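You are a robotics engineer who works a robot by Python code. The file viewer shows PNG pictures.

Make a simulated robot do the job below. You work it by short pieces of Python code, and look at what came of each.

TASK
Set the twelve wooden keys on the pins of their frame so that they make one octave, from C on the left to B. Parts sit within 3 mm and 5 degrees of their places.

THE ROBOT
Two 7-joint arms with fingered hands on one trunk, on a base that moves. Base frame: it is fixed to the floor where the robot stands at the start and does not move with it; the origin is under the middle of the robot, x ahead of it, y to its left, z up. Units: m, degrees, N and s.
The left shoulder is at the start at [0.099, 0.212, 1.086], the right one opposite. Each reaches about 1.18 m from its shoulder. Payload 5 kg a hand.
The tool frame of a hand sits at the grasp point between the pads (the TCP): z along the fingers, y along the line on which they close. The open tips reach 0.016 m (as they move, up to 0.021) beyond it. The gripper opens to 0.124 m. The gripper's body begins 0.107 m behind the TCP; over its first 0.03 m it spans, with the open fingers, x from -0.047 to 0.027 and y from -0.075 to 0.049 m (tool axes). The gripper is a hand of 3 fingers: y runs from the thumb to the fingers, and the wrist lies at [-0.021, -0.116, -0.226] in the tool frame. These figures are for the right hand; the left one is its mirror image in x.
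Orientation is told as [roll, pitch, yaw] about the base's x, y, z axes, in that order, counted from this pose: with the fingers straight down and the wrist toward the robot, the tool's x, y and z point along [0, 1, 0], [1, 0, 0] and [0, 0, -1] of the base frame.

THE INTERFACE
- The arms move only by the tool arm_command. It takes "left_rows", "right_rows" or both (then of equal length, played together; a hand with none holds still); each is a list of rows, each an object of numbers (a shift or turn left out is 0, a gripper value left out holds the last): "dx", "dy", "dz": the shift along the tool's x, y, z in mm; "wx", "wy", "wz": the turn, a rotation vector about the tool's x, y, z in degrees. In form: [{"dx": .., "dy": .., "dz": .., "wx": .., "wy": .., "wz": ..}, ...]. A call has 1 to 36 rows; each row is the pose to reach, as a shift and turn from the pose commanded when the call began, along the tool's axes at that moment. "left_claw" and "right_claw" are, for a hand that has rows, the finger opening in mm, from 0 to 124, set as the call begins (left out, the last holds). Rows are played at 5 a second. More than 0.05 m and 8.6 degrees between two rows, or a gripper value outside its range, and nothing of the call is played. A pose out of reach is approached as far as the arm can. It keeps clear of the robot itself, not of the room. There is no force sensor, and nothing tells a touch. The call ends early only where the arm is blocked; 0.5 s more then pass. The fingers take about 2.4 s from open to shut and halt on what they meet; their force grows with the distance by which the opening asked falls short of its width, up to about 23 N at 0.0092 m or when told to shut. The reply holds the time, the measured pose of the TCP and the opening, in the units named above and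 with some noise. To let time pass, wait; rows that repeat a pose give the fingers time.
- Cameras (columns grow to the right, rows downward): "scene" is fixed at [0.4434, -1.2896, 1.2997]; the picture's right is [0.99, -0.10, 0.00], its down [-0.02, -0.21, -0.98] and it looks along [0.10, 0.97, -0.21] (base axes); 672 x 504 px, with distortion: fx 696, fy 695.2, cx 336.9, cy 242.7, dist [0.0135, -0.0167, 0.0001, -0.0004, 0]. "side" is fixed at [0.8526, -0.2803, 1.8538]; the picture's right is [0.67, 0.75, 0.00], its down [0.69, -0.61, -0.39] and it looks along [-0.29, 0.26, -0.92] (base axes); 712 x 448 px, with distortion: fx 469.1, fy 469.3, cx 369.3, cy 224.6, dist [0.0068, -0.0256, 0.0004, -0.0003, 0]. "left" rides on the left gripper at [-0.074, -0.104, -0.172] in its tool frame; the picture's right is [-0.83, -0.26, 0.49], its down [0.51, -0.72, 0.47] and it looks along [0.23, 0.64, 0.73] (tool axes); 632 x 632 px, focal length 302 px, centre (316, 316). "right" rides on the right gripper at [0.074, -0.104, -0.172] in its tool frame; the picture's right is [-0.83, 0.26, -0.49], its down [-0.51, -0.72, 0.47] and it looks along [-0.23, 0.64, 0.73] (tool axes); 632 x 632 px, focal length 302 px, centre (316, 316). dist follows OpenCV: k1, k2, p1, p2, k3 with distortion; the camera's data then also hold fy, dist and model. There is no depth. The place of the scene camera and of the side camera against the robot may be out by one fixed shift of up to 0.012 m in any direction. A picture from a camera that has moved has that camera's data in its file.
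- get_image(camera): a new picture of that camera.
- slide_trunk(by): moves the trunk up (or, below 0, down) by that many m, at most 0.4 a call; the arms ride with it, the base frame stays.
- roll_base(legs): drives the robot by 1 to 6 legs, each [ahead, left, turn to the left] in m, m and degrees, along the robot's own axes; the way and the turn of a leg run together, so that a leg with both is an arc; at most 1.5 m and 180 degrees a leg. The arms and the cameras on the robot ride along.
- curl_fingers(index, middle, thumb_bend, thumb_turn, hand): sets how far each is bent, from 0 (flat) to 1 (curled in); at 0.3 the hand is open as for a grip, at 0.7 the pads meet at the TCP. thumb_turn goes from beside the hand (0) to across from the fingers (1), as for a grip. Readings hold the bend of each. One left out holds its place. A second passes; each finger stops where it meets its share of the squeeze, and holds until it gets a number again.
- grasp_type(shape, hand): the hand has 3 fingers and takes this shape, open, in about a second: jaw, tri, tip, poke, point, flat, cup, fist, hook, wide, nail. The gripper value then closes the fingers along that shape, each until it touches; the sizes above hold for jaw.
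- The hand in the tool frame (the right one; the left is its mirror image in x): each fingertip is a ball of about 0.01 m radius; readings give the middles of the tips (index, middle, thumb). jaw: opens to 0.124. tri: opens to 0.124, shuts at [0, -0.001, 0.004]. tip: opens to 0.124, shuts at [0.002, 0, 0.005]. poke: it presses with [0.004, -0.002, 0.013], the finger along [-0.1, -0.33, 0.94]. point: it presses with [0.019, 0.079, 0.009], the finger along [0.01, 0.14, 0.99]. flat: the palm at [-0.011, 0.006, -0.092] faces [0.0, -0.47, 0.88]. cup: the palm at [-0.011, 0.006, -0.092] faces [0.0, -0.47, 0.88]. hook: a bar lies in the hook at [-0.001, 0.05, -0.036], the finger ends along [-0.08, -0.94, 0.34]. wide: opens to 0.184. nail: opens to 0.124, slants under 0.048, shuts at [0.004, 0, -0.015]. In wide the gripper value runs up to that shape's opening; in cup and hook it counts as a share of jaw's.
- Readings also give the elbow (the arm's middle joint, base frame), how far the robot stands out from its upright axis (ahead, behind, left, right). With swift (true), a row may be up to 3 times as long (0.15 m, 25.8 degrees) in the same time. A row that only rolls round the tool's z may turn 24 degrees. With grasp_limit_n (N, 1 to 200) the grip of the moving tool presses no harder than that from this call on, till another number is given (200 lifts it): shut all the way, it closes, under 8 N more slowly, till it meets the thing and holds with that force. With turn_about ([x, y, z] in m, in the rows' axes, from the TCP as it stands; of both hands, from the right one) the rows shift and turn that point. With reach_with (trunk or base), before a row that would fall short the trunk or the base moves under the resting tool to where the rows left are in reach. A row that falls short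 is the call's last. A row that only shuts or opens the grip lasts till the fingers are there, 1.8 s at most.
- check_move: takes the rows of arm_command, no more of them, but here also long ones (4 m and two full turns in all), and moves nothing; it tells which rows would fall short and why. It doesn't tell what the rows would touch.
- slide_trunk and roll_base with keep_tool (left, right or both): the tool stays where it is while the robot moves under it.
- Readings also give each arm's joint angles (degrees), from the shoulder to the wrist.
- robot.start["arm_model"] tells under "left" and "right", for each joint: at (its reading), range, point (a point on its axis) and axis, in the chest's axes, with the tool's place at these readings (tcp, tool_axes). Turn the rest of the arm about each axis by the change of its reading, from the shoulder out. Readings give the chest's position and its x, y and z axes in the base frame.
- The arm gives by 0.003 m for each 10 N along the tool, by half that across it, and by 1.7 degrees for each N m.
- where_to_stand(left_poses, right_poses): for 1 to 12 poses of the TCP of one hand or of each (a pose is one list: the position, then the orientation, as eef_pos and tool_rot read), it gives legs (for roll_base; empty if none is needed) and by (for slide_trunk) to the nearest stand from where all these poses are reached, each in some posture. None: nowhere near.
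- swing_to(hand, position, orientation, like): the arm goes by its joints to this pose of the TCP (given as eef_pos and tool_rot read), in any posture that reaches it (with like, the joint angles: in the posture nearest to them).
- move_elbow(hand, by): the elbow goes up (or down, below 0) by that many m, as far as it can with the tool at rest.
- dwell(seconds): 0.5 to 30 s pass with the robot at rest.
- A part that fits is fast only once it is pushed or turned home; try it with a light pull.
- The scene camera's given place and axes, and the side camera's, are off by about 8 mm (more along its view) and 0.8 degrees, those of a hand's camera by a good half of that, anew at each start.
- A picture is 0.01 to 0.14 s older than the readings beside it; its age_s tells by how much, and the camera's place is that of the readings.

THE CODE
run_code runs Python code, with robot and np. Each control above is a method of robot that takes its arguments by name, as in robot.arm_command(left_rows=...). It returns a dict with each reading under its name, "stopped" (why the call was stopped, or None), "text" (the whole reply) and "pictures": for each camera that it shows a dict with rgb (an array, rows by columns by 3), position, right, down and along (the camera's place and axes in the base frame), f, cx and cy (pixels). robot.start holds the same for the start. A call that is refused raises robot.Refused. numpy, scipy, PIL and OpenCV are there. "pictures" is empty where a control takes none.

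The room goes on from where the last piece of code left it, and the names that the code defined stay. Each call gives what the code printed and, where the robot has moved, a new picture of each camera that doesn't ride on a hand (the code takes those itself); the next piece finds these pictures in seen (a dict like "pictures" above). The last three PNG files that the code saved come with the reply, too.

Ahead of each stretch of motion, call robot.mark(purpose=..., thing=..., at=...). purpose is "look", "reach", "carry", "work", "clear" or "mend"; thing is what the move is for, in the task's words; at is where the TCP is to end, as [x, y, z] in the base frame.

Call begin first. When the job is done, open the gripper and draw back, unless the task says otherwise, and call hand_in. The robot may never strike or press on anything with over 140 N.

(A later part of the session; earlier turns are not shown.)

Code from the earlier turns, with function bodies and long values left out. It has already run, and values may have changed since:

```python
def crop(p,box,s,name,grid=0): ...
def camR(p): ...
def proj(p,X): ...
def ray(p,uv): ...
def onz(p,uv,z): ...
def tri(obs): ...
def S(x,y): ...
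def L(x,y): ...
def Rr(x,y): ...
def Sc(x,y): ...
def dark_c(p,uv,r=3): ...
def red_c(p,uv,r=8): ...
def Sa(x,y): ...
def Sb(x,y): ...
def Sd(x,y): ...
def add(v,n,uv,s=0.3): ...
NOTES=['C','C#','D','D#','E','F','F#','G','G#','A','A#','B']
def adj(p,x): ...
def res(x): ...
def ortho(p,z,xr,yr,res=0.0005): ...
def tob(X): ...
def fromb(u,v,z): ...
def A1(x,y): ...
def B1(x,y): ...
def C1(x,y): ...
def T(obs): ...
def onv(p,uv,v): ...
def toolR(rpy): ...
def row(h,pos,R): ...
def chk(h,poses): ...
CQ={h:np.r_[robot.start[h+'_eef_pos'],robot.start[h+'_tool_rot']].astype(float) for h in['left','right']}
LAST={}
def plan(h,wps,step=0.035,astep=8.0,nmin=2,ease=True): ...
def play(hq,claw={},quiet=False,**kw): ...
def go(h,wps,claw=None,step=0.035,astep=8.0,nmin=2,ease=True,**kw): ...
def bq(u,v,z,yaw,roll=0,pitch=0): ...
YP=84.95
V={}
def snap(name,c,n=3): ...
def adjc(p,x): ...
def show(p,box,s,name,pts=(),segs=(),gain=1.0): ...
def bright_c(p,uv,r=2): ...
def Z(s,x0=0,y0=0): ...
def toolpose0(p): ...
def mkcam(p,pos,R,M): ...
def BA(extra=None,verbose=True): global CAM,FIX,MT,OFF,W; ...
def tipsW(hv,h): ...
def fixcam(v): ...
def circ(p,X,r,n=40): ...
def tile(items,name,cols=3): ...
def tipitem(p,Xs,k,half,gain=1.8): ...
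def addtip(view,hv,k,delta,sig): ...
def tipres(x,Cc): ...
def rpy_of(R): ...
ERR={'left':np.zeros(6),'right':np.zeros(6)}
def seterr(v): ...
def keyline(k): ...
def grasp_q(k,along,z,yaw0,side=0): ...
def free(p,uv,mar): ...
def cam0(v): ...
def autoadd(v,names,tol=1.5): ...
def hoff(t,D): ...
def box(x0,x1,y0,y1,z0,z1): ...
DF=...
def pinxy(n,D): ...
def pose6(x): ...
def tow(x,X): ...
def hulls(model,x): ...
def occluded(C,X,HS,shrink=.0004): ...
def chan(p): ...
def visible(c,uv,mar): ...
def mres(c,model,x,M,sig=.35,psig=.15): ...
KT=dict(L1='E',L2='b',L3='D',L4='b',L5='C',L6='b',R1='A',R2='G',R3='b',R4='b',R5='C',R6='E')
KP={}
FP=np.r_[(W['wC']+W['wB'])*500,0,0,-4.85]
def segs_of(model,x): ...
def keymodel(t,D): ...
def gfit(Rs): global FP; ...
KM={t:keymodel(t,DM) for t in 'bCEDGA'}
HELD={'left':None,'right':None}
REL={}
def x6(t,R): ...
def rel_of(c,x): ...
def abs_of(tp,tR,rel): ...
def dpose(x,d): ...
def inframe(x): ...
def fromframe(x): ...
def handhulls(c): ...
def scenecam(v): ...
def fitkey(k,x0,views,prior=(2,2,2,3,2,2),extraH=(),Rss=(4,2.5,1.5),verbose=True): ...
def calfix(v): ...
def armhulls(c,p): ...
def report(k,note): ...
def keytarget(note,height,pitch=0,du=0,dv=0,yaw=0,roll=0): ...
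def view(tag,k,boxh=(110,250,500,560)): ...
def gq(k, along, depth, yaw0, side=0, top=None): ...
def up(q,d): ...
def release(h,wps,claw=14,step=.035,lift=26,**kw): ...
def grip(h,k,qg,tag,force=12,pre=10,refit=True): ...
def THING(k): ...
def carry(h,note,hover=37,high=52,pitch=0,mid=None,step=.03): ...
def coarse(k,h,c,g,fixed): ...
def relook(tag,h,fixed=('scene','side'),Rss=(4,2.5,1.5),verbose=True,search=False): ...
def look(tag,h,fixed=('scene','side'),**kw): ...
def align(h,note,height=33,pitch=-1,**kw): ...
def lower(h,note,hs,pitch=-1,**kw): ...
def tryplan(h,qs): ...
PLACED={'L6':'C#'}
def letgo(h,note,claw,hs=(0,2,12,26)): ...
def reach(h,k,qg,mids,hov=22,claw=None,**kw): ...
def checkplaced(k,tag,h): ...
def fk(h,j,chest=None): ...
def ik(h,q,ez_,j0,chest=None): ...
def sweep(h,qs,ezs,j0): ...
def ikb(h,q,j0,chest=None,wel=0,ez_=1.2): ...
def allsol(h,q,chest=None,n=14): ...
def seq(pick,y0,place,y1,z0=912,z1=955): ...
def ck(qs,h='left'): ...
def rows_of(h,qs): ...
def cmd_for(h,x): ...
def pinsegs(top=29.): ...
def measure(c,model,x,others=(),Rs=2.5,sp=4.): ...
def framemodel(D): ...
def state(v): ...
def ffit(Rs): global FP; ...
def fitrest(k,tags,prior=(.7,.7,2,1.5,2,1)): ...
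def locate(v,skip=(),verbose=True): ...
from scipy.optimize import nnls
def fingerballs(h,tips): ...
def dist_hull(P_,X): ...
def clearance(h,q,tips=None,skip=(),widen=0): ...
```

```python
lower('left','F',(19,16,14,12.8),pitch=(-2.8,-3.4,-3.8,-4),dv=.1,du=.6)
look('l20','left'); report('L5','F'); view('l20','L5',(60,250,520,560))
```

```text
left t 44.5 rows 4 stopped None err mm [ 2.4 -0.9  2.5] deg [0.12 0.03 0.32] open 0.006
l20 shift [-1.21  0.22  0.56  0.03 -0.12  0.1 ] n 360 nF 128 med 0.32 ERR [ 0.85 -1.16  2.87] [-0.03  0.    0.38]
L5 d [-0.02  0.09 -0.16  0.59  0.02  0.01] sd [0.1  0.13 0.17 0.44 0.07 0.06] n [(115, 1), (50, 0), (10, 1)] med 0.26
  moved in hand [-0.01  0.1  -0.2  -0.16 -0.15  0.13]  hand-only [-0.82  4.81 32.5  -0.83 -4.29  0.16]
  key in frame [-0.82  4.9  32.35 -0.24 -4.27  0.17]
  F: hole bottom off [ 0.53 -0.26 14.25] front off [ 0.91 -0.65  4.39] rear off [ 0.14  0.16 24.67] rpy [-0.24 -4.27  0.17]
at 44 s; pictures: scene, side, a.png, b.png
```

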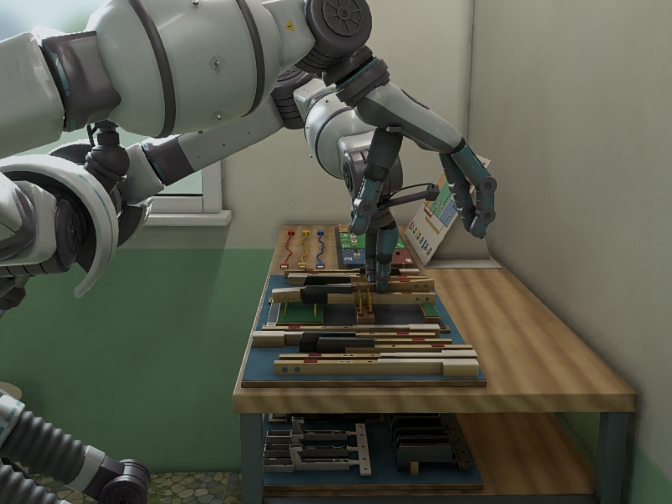

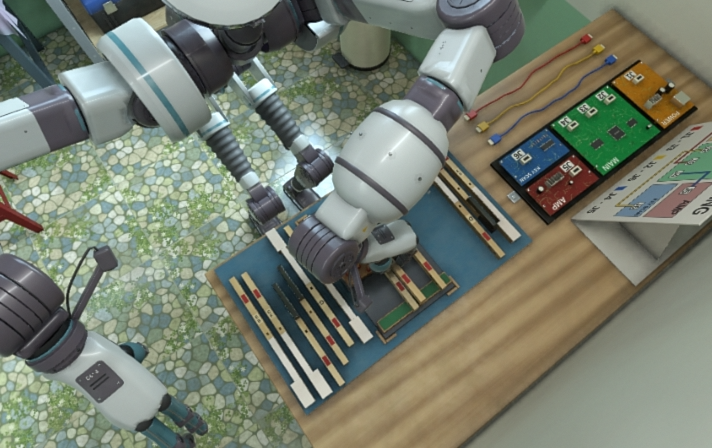

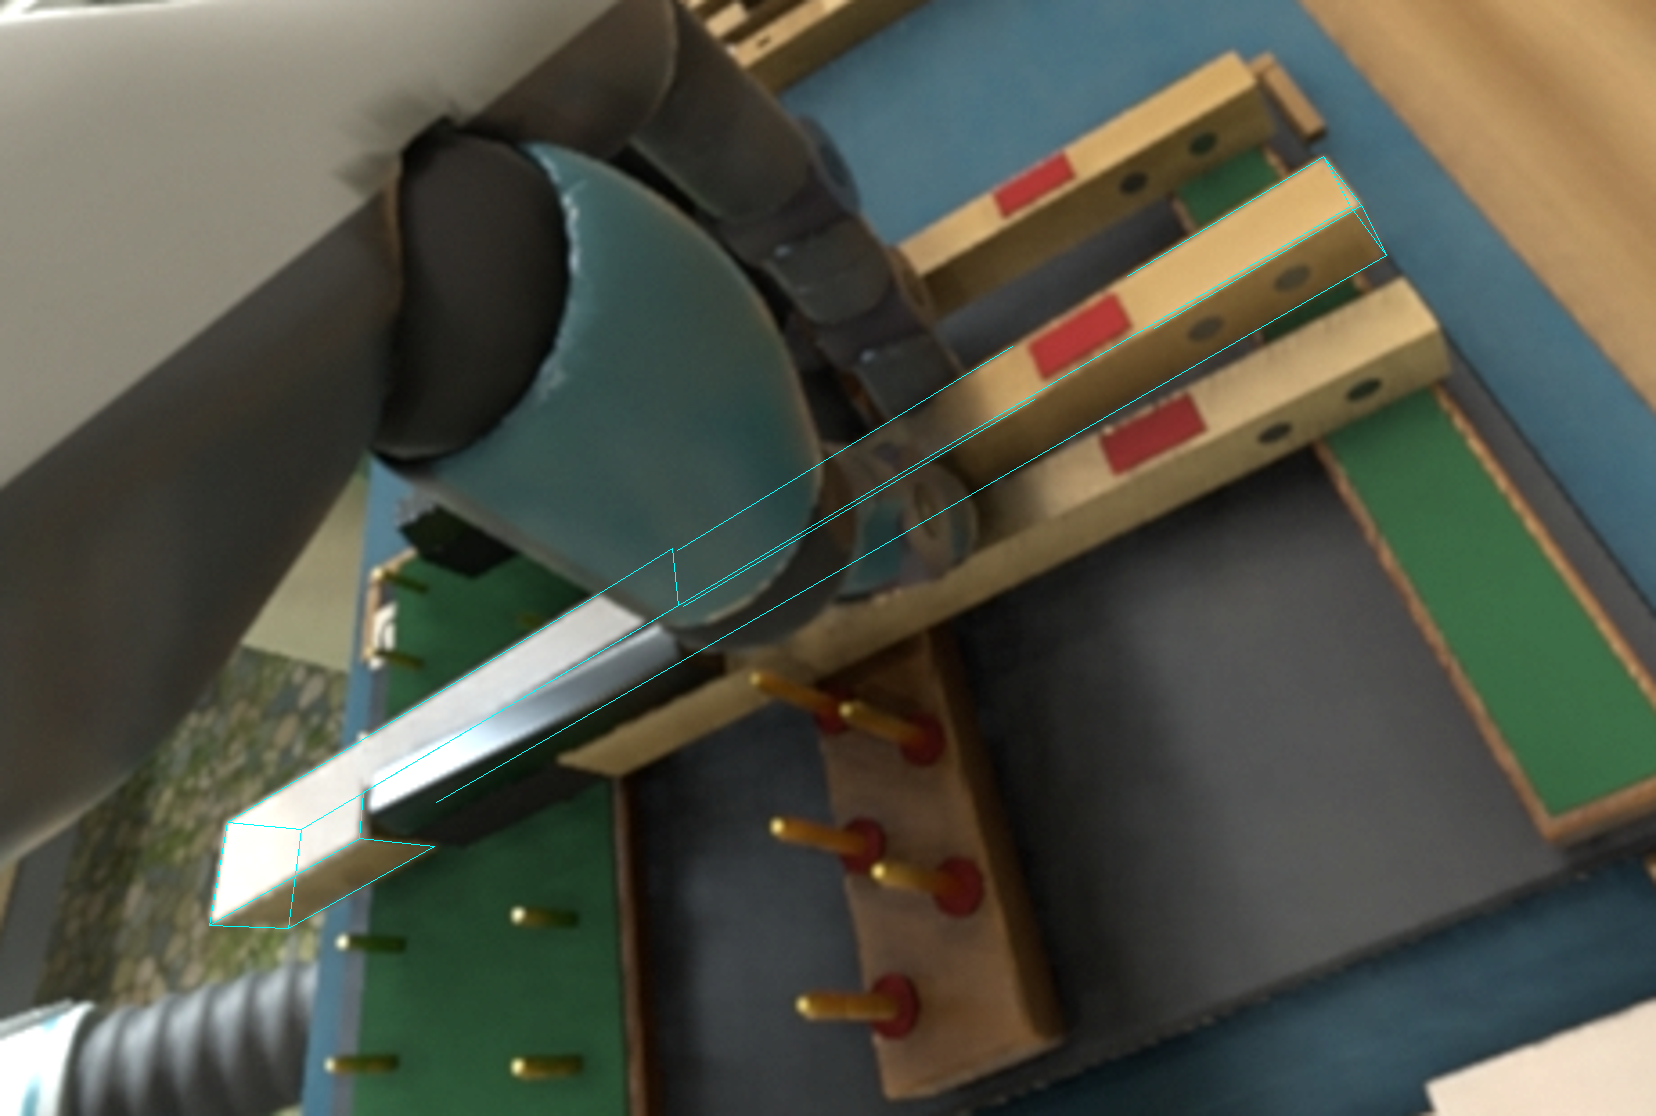

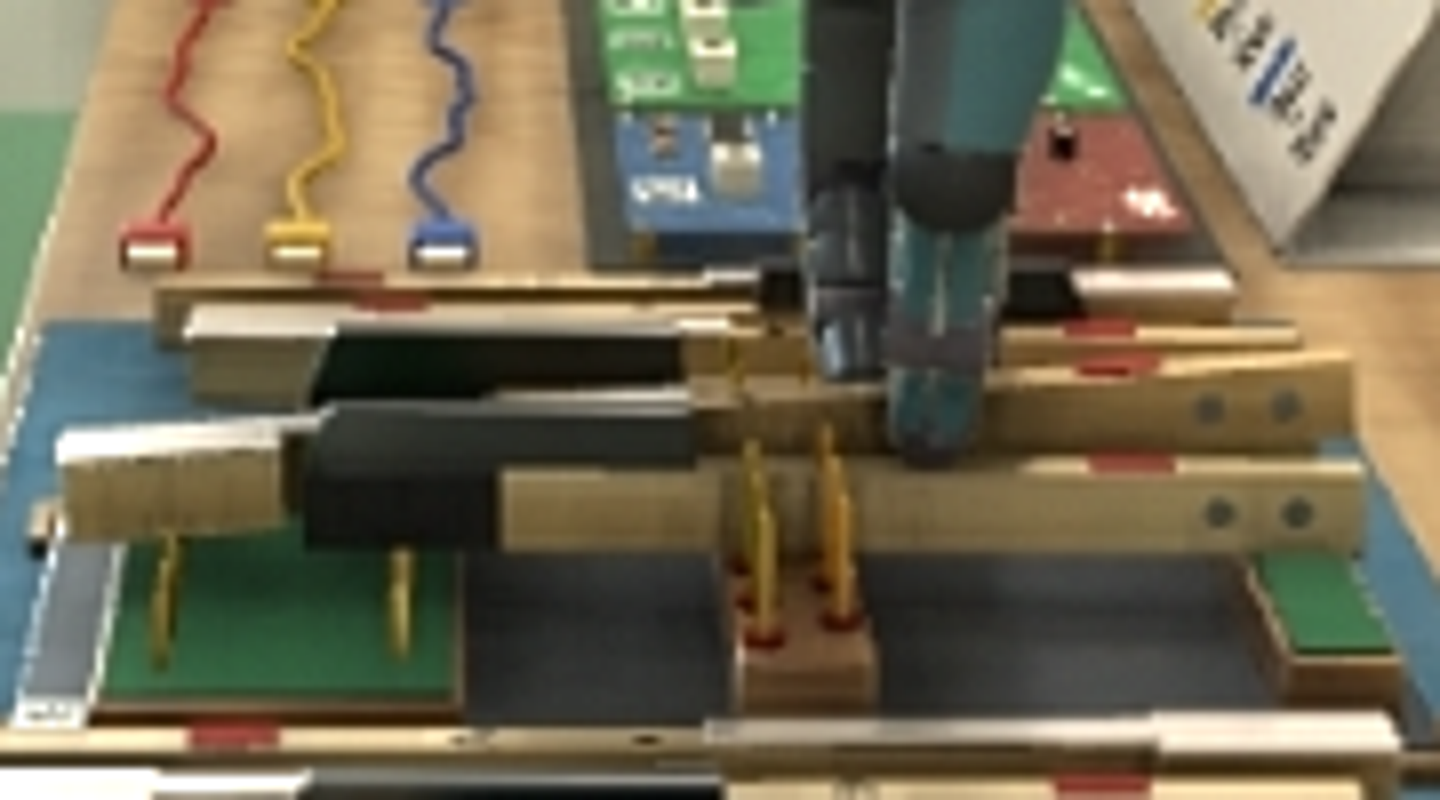

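```python
letgo('left','F',17,hs=(1.5,3,12,24))
qg=gq('L2',-56,3.3,YP,.5); print(tob(qg[:3]))
r=reach('left','L2',qg,[bq(40,120,978,YP)],claw=13)
c=look('l21','left'); fitrest('L5',['l21']); fitrest('L4',['l21']); view('l21','L2',(60,250,560,632))
print(clearance('left',qg))
```

```text
left t 45.7 rows 4 stopped None err mm [ 2.9 -1.4  1.1] deg [0.12 0.03 0.22] open 0.0156
[[ 38.9609 239.505  925.4732]]
left t 48.0 rows 9 stopped None err mm [ 2.8 -0.4 -1.1] deg [-0.03  0.3  -0.07] open 0.0146
  tips [[-0.0082, 0.0164, 0.0058], [0.0159, 0.0159, 0.0049], [0.0001, -0.0176, 0.0024]] joints [158.0, 33.6, -118.7, 111.4, 95.1, -105.3, 152.6] elbow [0.4615, 0.4499, 1.2914]
l21 shift [-1.9  -0.85  0.44  0.    0.02 -0.03] n 336 nF 0 med 0.15 ERR [ 0.91 -2.15  0.41] [ 0.04  0.25 -0.15]
L5 d [ 1.01 -0.37  0.34  2.14  0.03 -0.25] sd [0.31 0.14 0.17 0.98 0.1  0.08] n [(0, 0), (36, 1), (38, 1)] med 0.16
  F: hole bottom off [1.   0.3  1.65] front off [0.98 0.88 1.54] rear off [ 1.   -0.31  1.57] rpy [ 2.14  0.03 -0.25]
L4 d [-0.14 -0.19 -0.26 -0.04 -0.02 -0.16] sd [0.35 0.23 0.2  1.04 0.15 0.19] n [(0, 0), (72, 1), (48, 1)] med 0.23
  F#: hole bottom off [ 0.77 -0.84  1.24] front off [0.78 0.62 1.27] rear off [ 0.76 -2.65  1.2 ] rpy [-1.25  0.02 -0.85]
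{('index', 'L1'): np.float64(-0.9), ('index', 'L2'): np.float64(2.9), ('middle', 'L1'): np.float64(-0.2), ('middle', 'L2'): np.float64(2.2), ('thumb', 'L2'): np.float64(2.1), ('thumb', 'L3'): np.float64(1.4)}
at 48 s; pictures: scene, side, a.png, b.png
```

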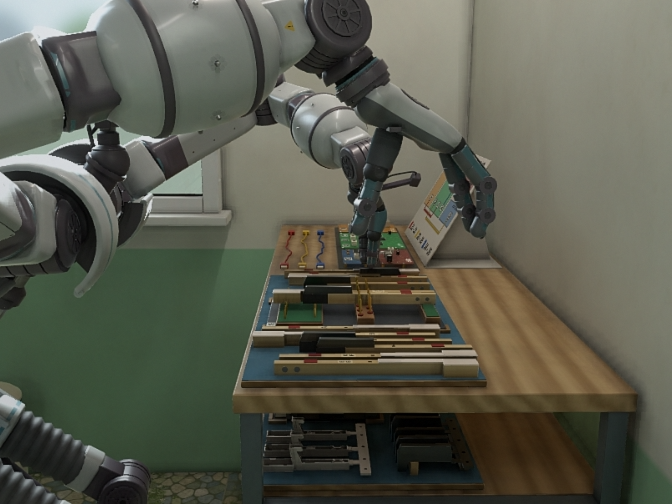

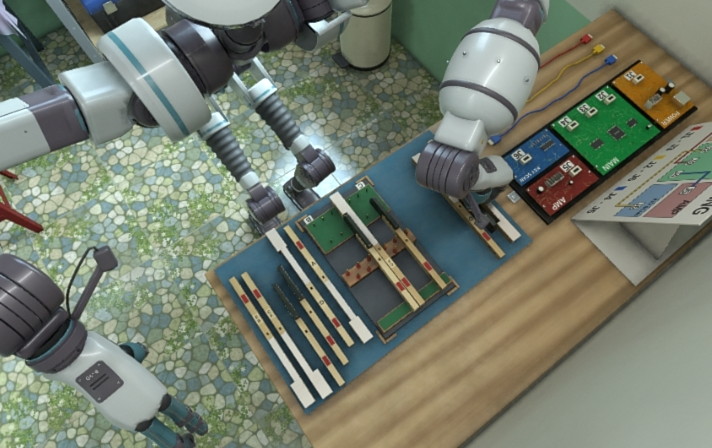

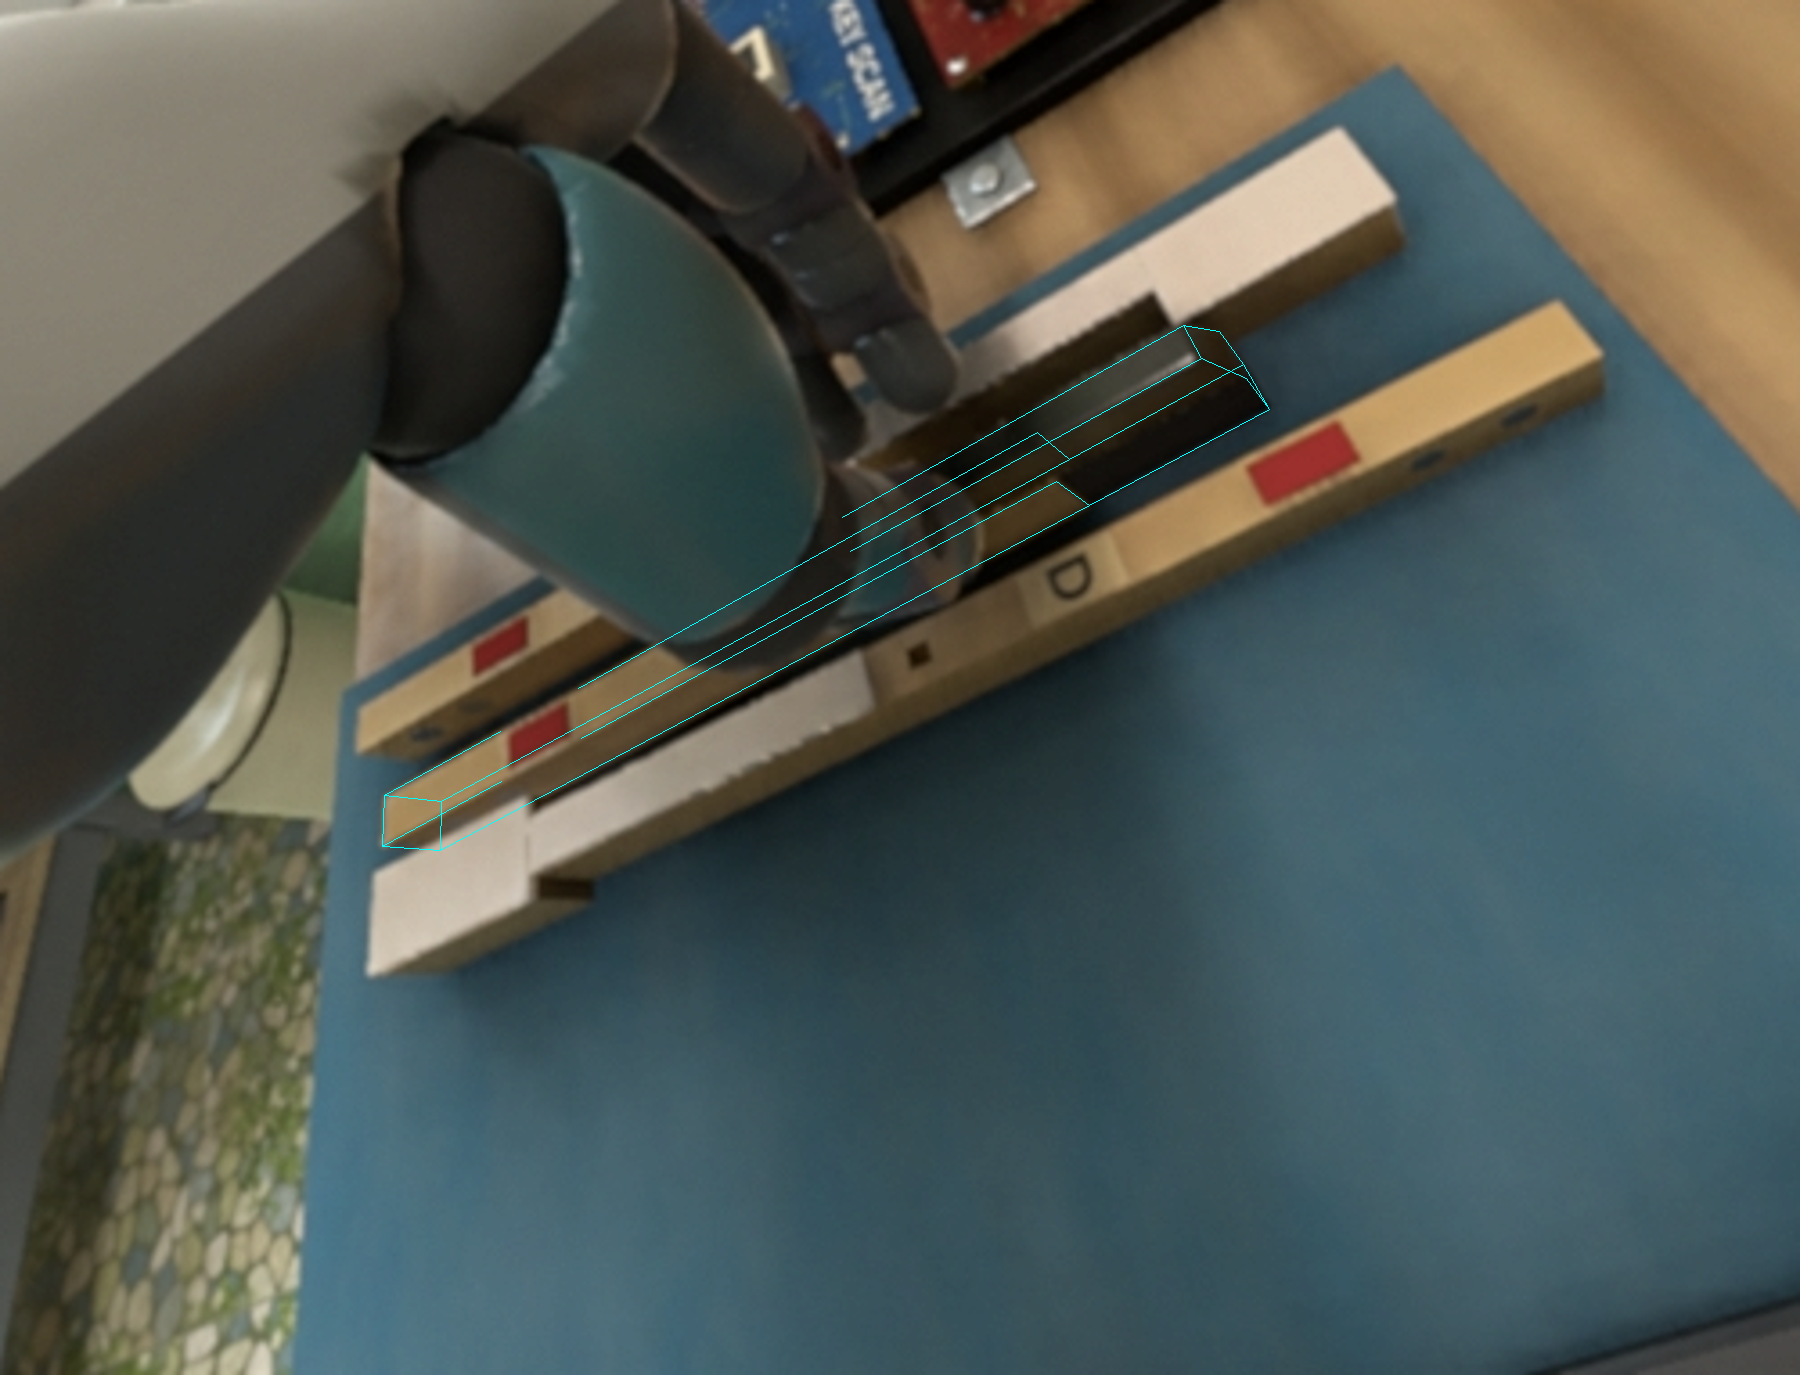

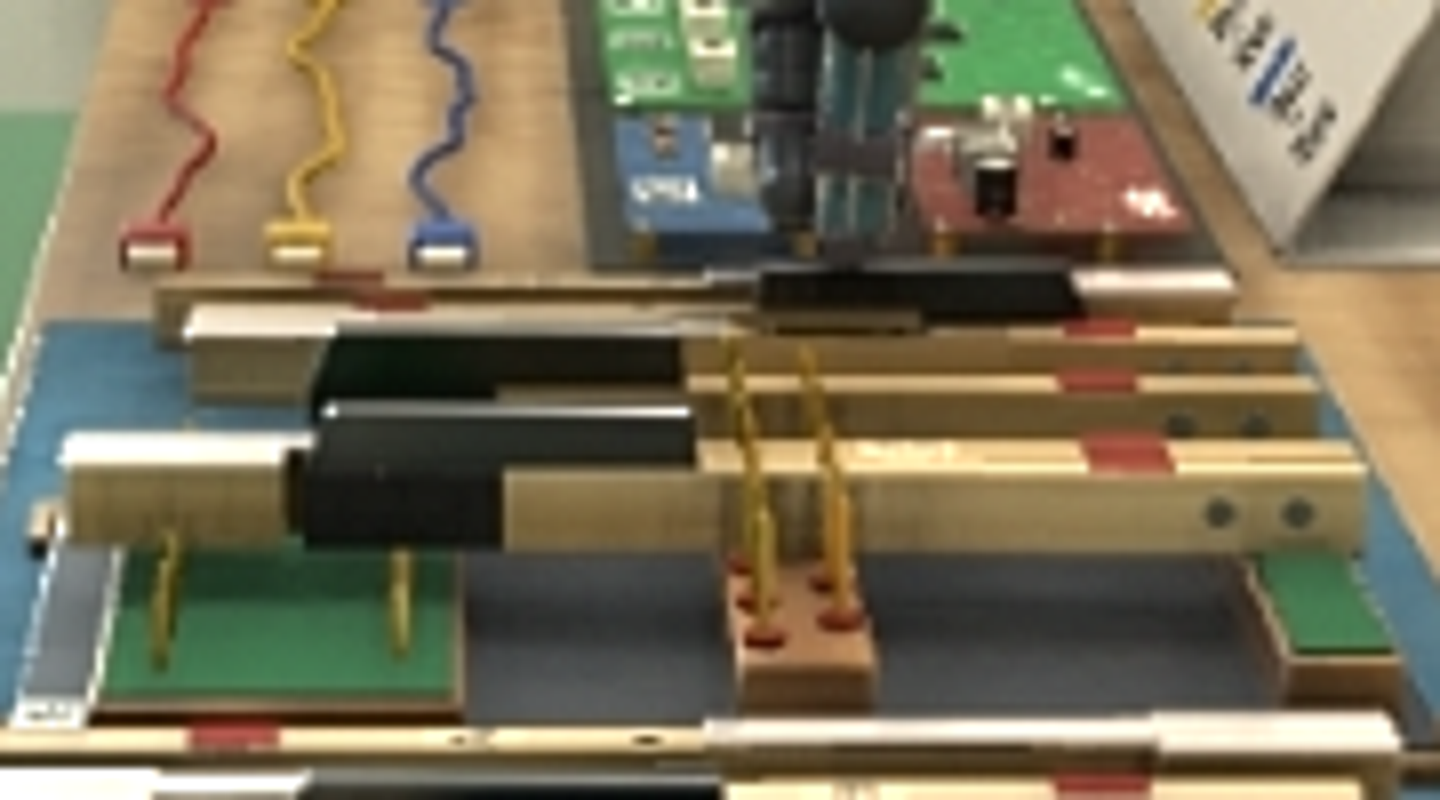

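```python
qg=gq('L2',-56,3.3,YP,-.4); print(clearance('left',qg))
c=grip('left','L2',qg,'l22',force=13,pre=8)
show(c,(60,250,520,560),3,'a.png',segs=segs_of(KM['b'],KP['L2'])+segs_of(KM['E'],KP['L1'])+segs_of(KM['D'],KP['L3']),gain=1.7)
```

```text
{('index', 'L1'): np.float64(-0.4), ('index', 'L2'): np.float64(2.0), ('middle', 'L1'): np.float64(0.3), ('middle', 'L2'): np.float64(1.3), ('thumb', 'L2'): np.float64(3.0), ('thumb', 'L3'): np.float64(1.2)}
left t 48.8 rows 2 stopped None err mm [ 2.1 -1.   2.5] deg [-0.06 -0.15 -0.01] open 0.015
left t 50.0 rows 1 stopped None err mm [ 2.4 -0.9  2.2] deg [-0.06 -0.15 -0.01] open 0.0082
  tips [[-0.009, 0.0118, 0.0042], [0.0153, 0.0124, 0.0046], [-0.0013, -0.0129, 0.0036]] joints [156.5, 33.3, -119.2, 111.7, 94.0, -104.8, 154.2] elbow [0.4682, 0.4475, 1.2822]
l22 shift [-1.22 -2.45  3.11  0.    0.01 -0.01] n 164 nF 0 med 0.26 ERR [ 1.01 -4.3   5.2 ] [ 0.02 -0.07 -0.12]
L2 d [-0.01  0.56  0.02  3.32 -0.01 -0.11] sd [0.28 0.15 0.15 0.88 0.09 0.09] n [(70, 0)] med 0.29
  rel [56.29  1.9  18.65]
at 50 s; pictures: scene, side, a.png
```

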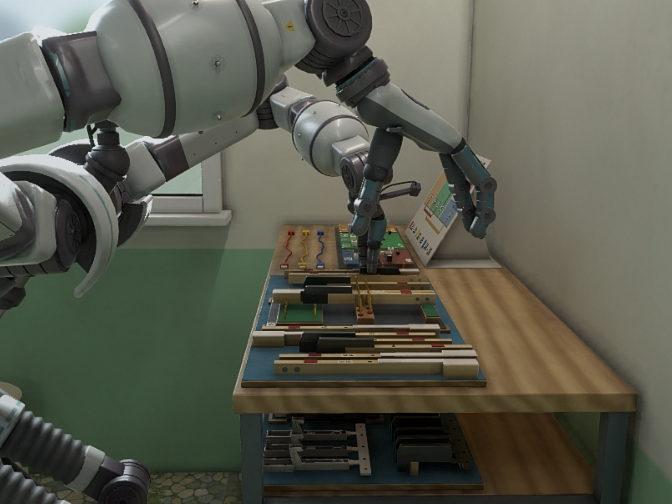

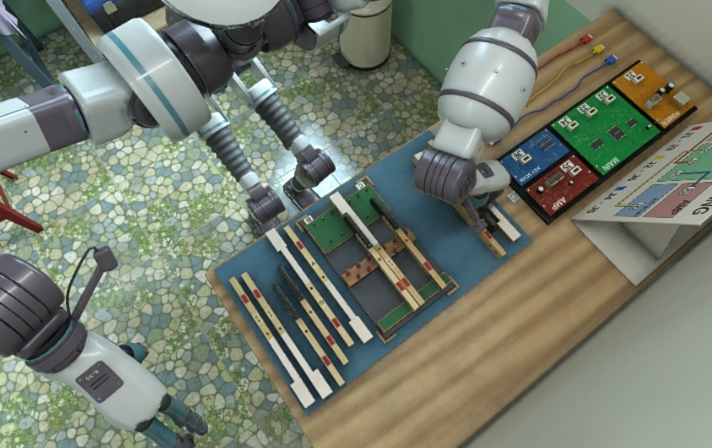

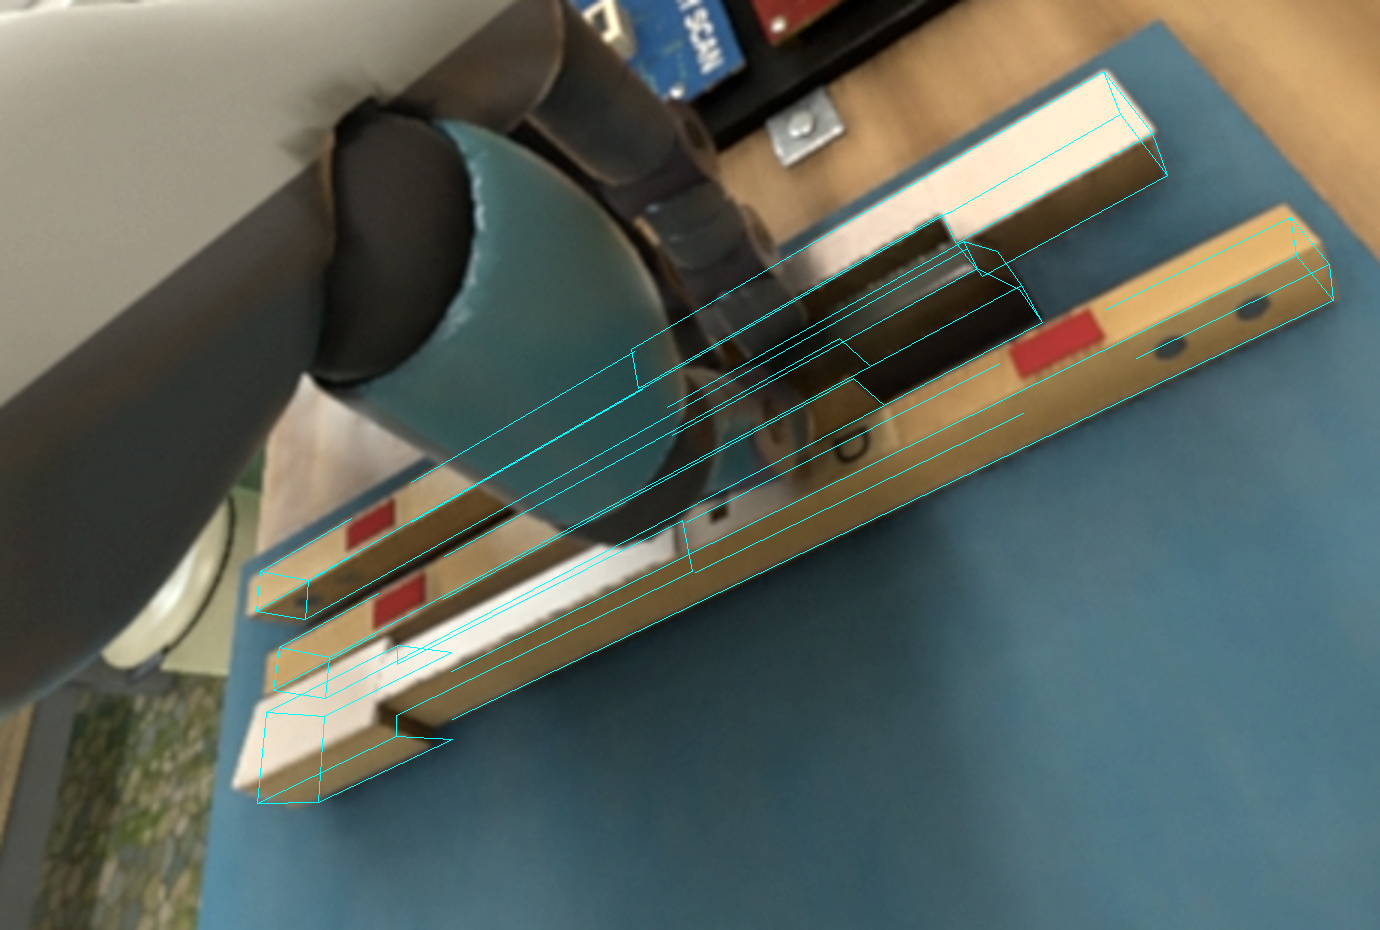

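```python
HELD['left']=None
snap('l22scene','scene',4)['name']='l22scene'; snap('l22side','side',4)['name']='l22side'
c0=cam0('l22'); c0['name']='l22'
print('reading-based',tob(c0['tp']),'planned',tob(qg[:3]))
c=mkcam(V['l22'],c0['tp']+np.array([-1.3,-.3,.3])/1000,c0['tR'],MT['left']); CAM['l22']=c
x1=fitkey('L1',KP['L1'],[c],prior=(1,2,.5,8,.2,1),Rss=(5,3,1.5))
K2=np.r_[W['hL2']*1000,0,0,KP['L2'][5]]
x2=fitkey('L2',K2,[c],prior=(1,2,.5,8,.3,1),Rss=(5,3,1.5))
x3=fitkey('L3',dpose(KP['L3'],np.array([0,4,2,-15,0,0])),[c],prior=(1,3,3,8,1,1),Rss=(8,5,3,1.5))
print(KP['L3'],x3)
show(c,(110,250,520,530),3.8,'a.png',segs=segs_of(KM['b'],x2)+segs_of(KM['E'],x1)+segs_of(KM['D'],x3),gain=1.7)
show(c,(110,250,520,530),3.8,'b.png',gain=2.2)
show(scenecam('l22scene'),(275,235,435,295),10,'c.png',gain=1.8)
```

```text
reading-based [[ 40.2554 239.0204 927.1428]] planned [[ 38.9625 238.605  925.4732]]
L1 d [ 0.07  0.38  0.39 -0.11  0.04  0.09] sd [0.12 0.17 0.23 0.42 0.14 0.1 ] n [(126, 1)] med 0.14
L2 d [-0.6   0.33  0.77  3.44 -0.06  0.2 ] sd [0.45 0.4  0.67 0.83 0.23 0.15] n [(83, 1)] med 0.39
L3 d [-0.8  -0.96  1.58  0.35 -0.26 -0.28] sd [0.25 0.32 0.39 0.29 0.21 0.17] n [(236, 1)] med 0.24
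[659.9447 157.1566 911.5732   0.       0.      -5.7784] [659.4996 160.6991 915.3458 -14.6542  -0.3198  -5.9873]
at 50 s; pictures: a.png, b.png, c.png
```

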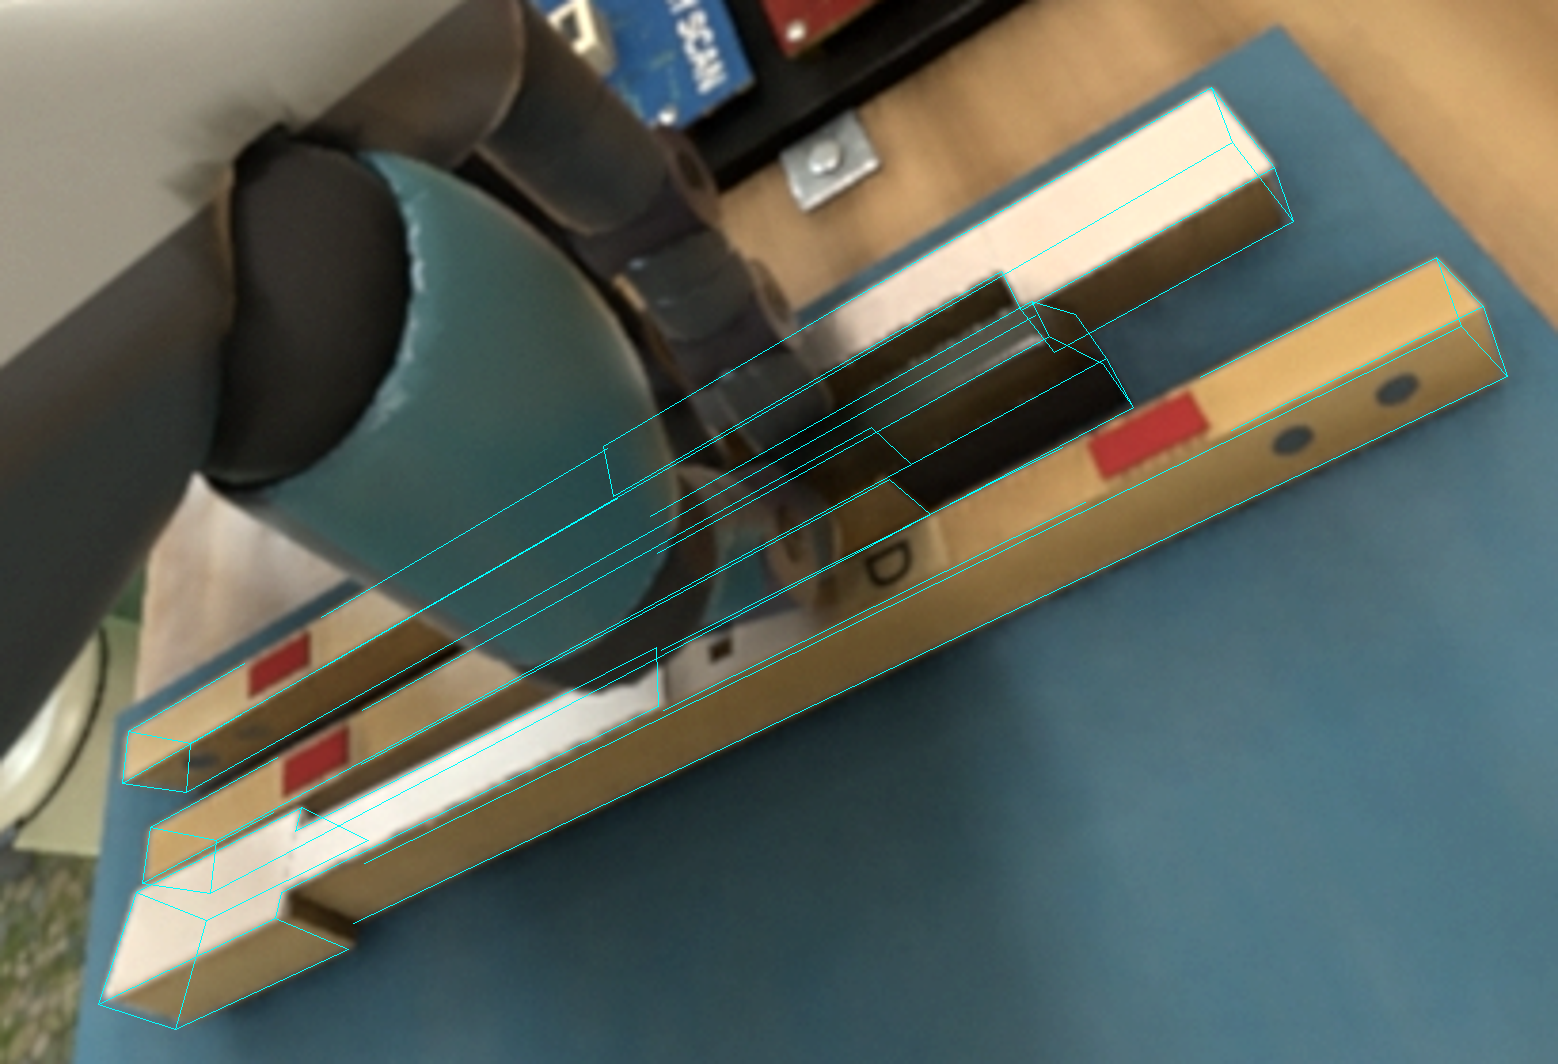

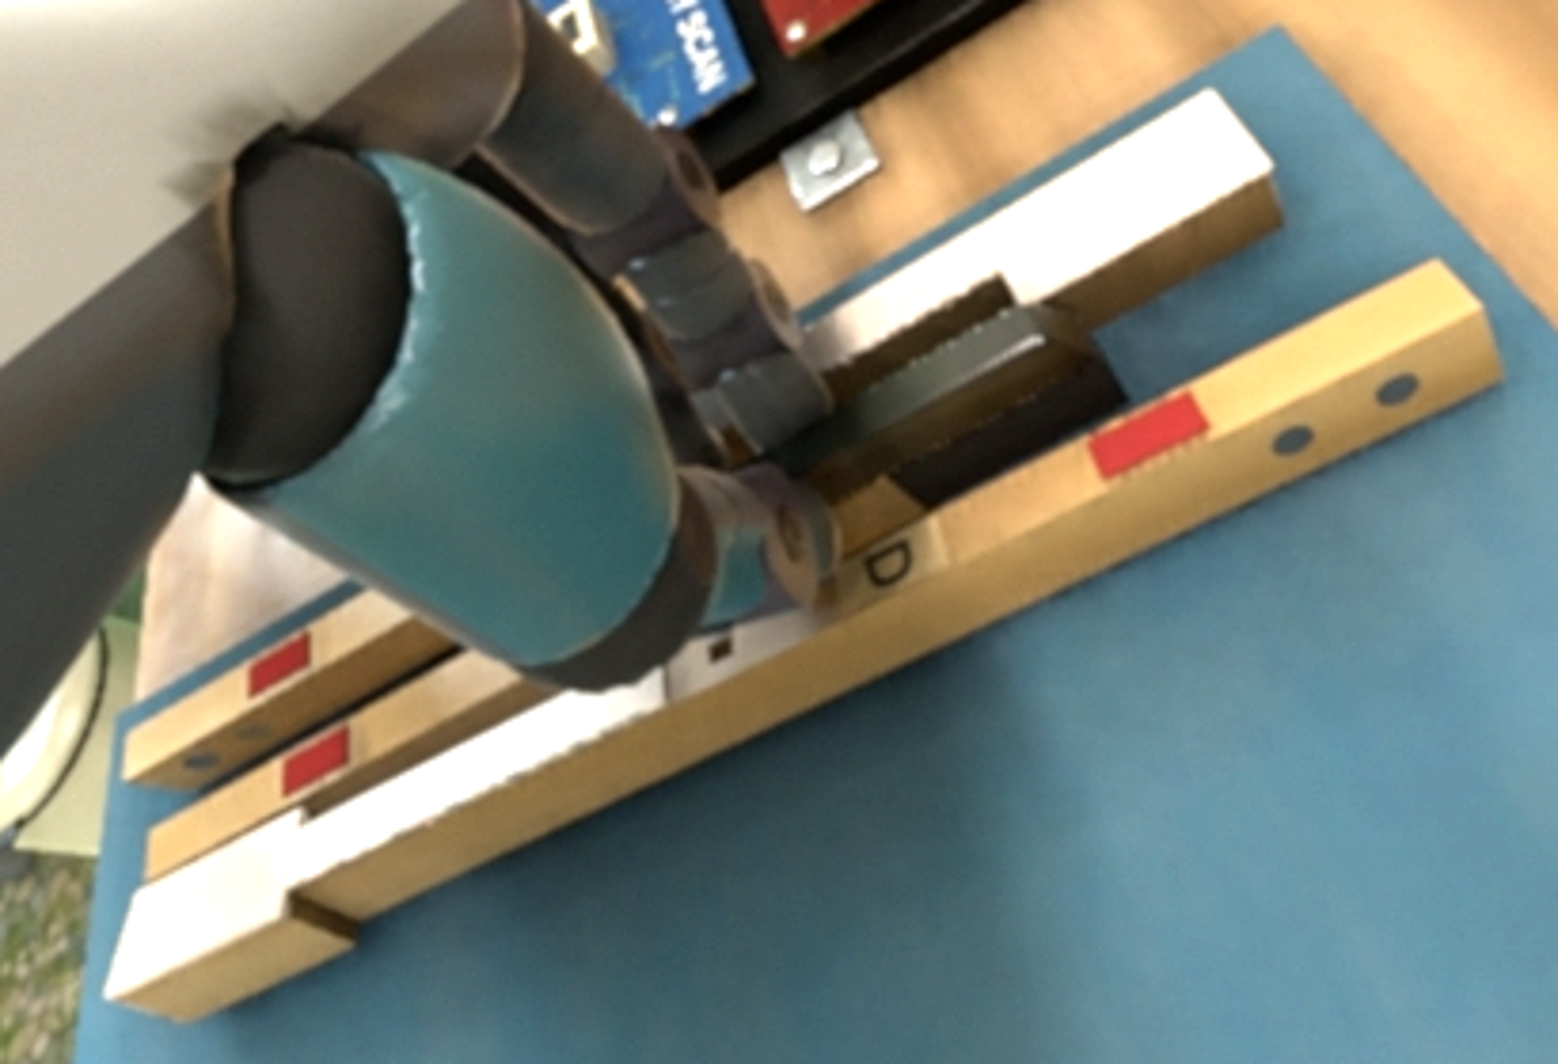

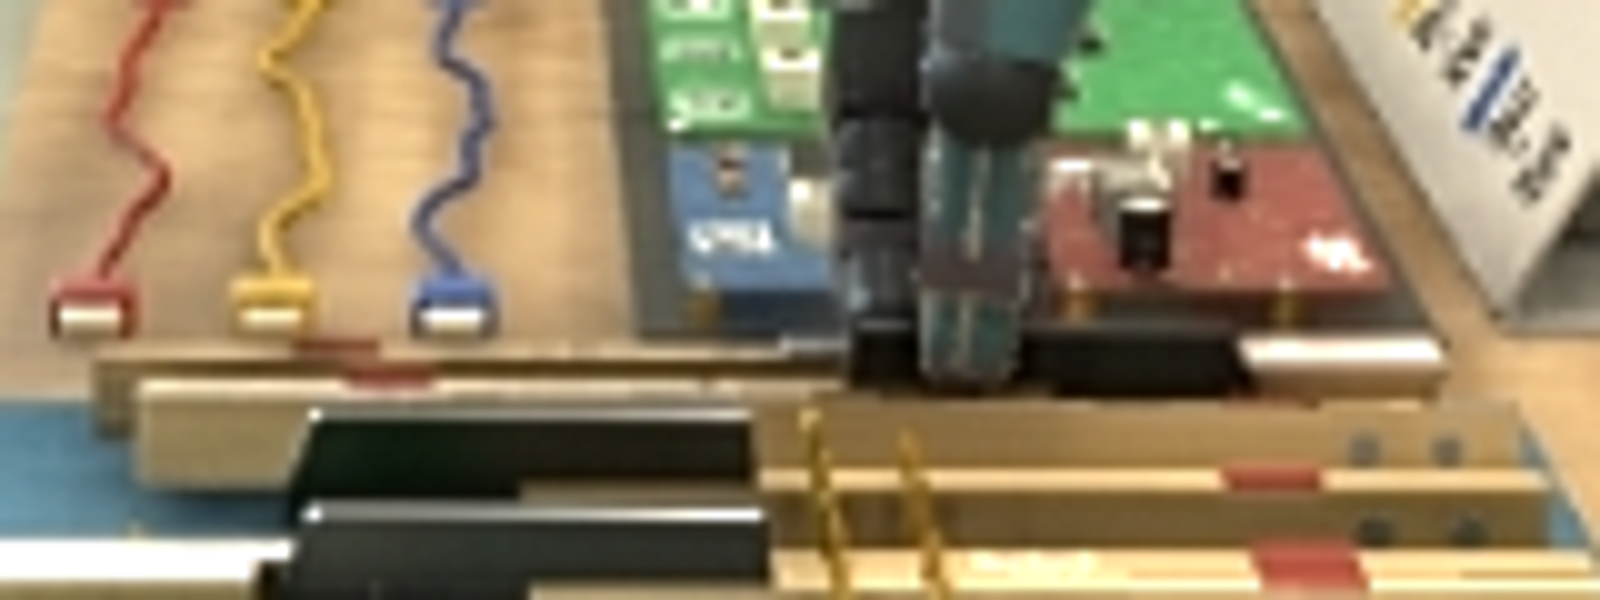

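```python
def fingerballs(h,tips):
    B=[]
    for nm,t,sl,r_,sg,na,nr in zip(['index','middle','thumb'],tips,[38,52,20],[9,9.3,10.5],[1,1,-1],[12,0,28],[9.6,9.8,12.2]):
        t=np.array(t)*1000; d=np.array([0,sg*np.sin(np.radians(sl)),-np.cos(np.radians(sl))])
        for s in(0,5,10,15): B.append((nm,t+d*s,r_))
        B.append((nm,t+d*21,r_+1.2)); B.append((nm,t+np.array([0,sg*np.sin(np.radians(na)),np.cos(np.radians(na))])*nr,1.8))
    return B
KP['L2']=x2; HELD['left']='L2'; REL['left']=rel_of(c,x2); print(REL['left'][0])
ERR['left'][:3]=np.array([1.0,-1.5,.4])/1000
robot.mark(purpose='carry',thing='black key',at=cmd_for('left',keytarget('G#',6))[:3].tolist())
q0=CQ['left'].copy(); r=play({'left':[up(q0,d) for d in(2.5,6,11,17,21)]})
snap('l23','left',3)['name']='l23'
for f in('scene','side'): snap('l23'+f,f,3)['name']='l23'+f
c0=cam0('l23'); c=mkcam(V['l23'],c0['tp']+np.array([-1.3,-.3,.3])/1000,c0['tR'],MT['left']); CAM['l23']=c
x1=fitkey('L1',KP['L1'],[c],prior=(1,2,.5,8,.2,1),Rss=(5,3,1.5))
x3=fitkey('L3',KP['L3'],[c],prior=(1,3,1,8,1,1),Rss=(8,5,3,1.5))
g=abs_of(c['tp'],c['tR'],REL['left']); fx=[scenecam('l23scene')]
x2=fitkey('L2',coarse('L2','left',c,g,fx),[c]+fx,extraH=armhulls(c,V['l23']))
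def grippt(c,x): t,R=pose6(x); return R.T@(c['tp']*1000+c['tR']@[0,0,4.5]-t)
print('grip point in key',grippt(c,g),grippt(c,x2),'rpy',x2[3:])
show(c,(110,250,520,530),3.8,'a.png',segs=segs_of(KM['b'],x2)+segs_of(KM['E'],x1)+segs_of(KM['D'],x3),gain=1.7)
show(scenecam('l23scene'),(275,235,435,295),10,'b.png',gain=1.8)
```

```text
[55.4603 -0.1166 14.9616]
left t 51.4 rows 5 stopped None err mm [ 1.9 -1.4 -0.8] deg [-0.06 -0.15 -0.01] open 0.0078
  tips [[-0.009, 0.0118, 0.0042], [0.0153, 0.0124, 0.0046], [-0.0013, -0.0129, 0.0036]] joints [158.4, 33.3, -118.9, 111.5, 95.4, -105.7, 153.2] elbow [0.4603, 0.4525, 1.29]
L1 d [-0.36  0.36 -0.41 -0.45  0.01  0.08] sd [0.18 0.18 0.27 0.52 0.17 0.11] n [(92, 1)] med 0.09
L3 d [ 0.24 -0.45 -0.09  0.02 -0.03  0.06] sd [0.09 0.09 0.23 0.37 0.11 0.05] n [(256, 2)] med 0.22
  coarse [[24.6, 0.0, 3.0, -0.5], [24.4, 0.0, 2.5, 0.0]]
L2 d [ 0.16  0.53  0.69 -0.44 -1.16  0.66] sd [0.17 0.2  0.24 0.6  0.17 0.13] n [(100, 1), (45, 2)] med 0.21
grip point in key [-55.4413   0.618   10.544 ] [-55.3897   0.6496  10.9825] rpy [  3.0043   1.8091 175.3976]
at 51 s; pictures: scene, side, a.png, b.png
```

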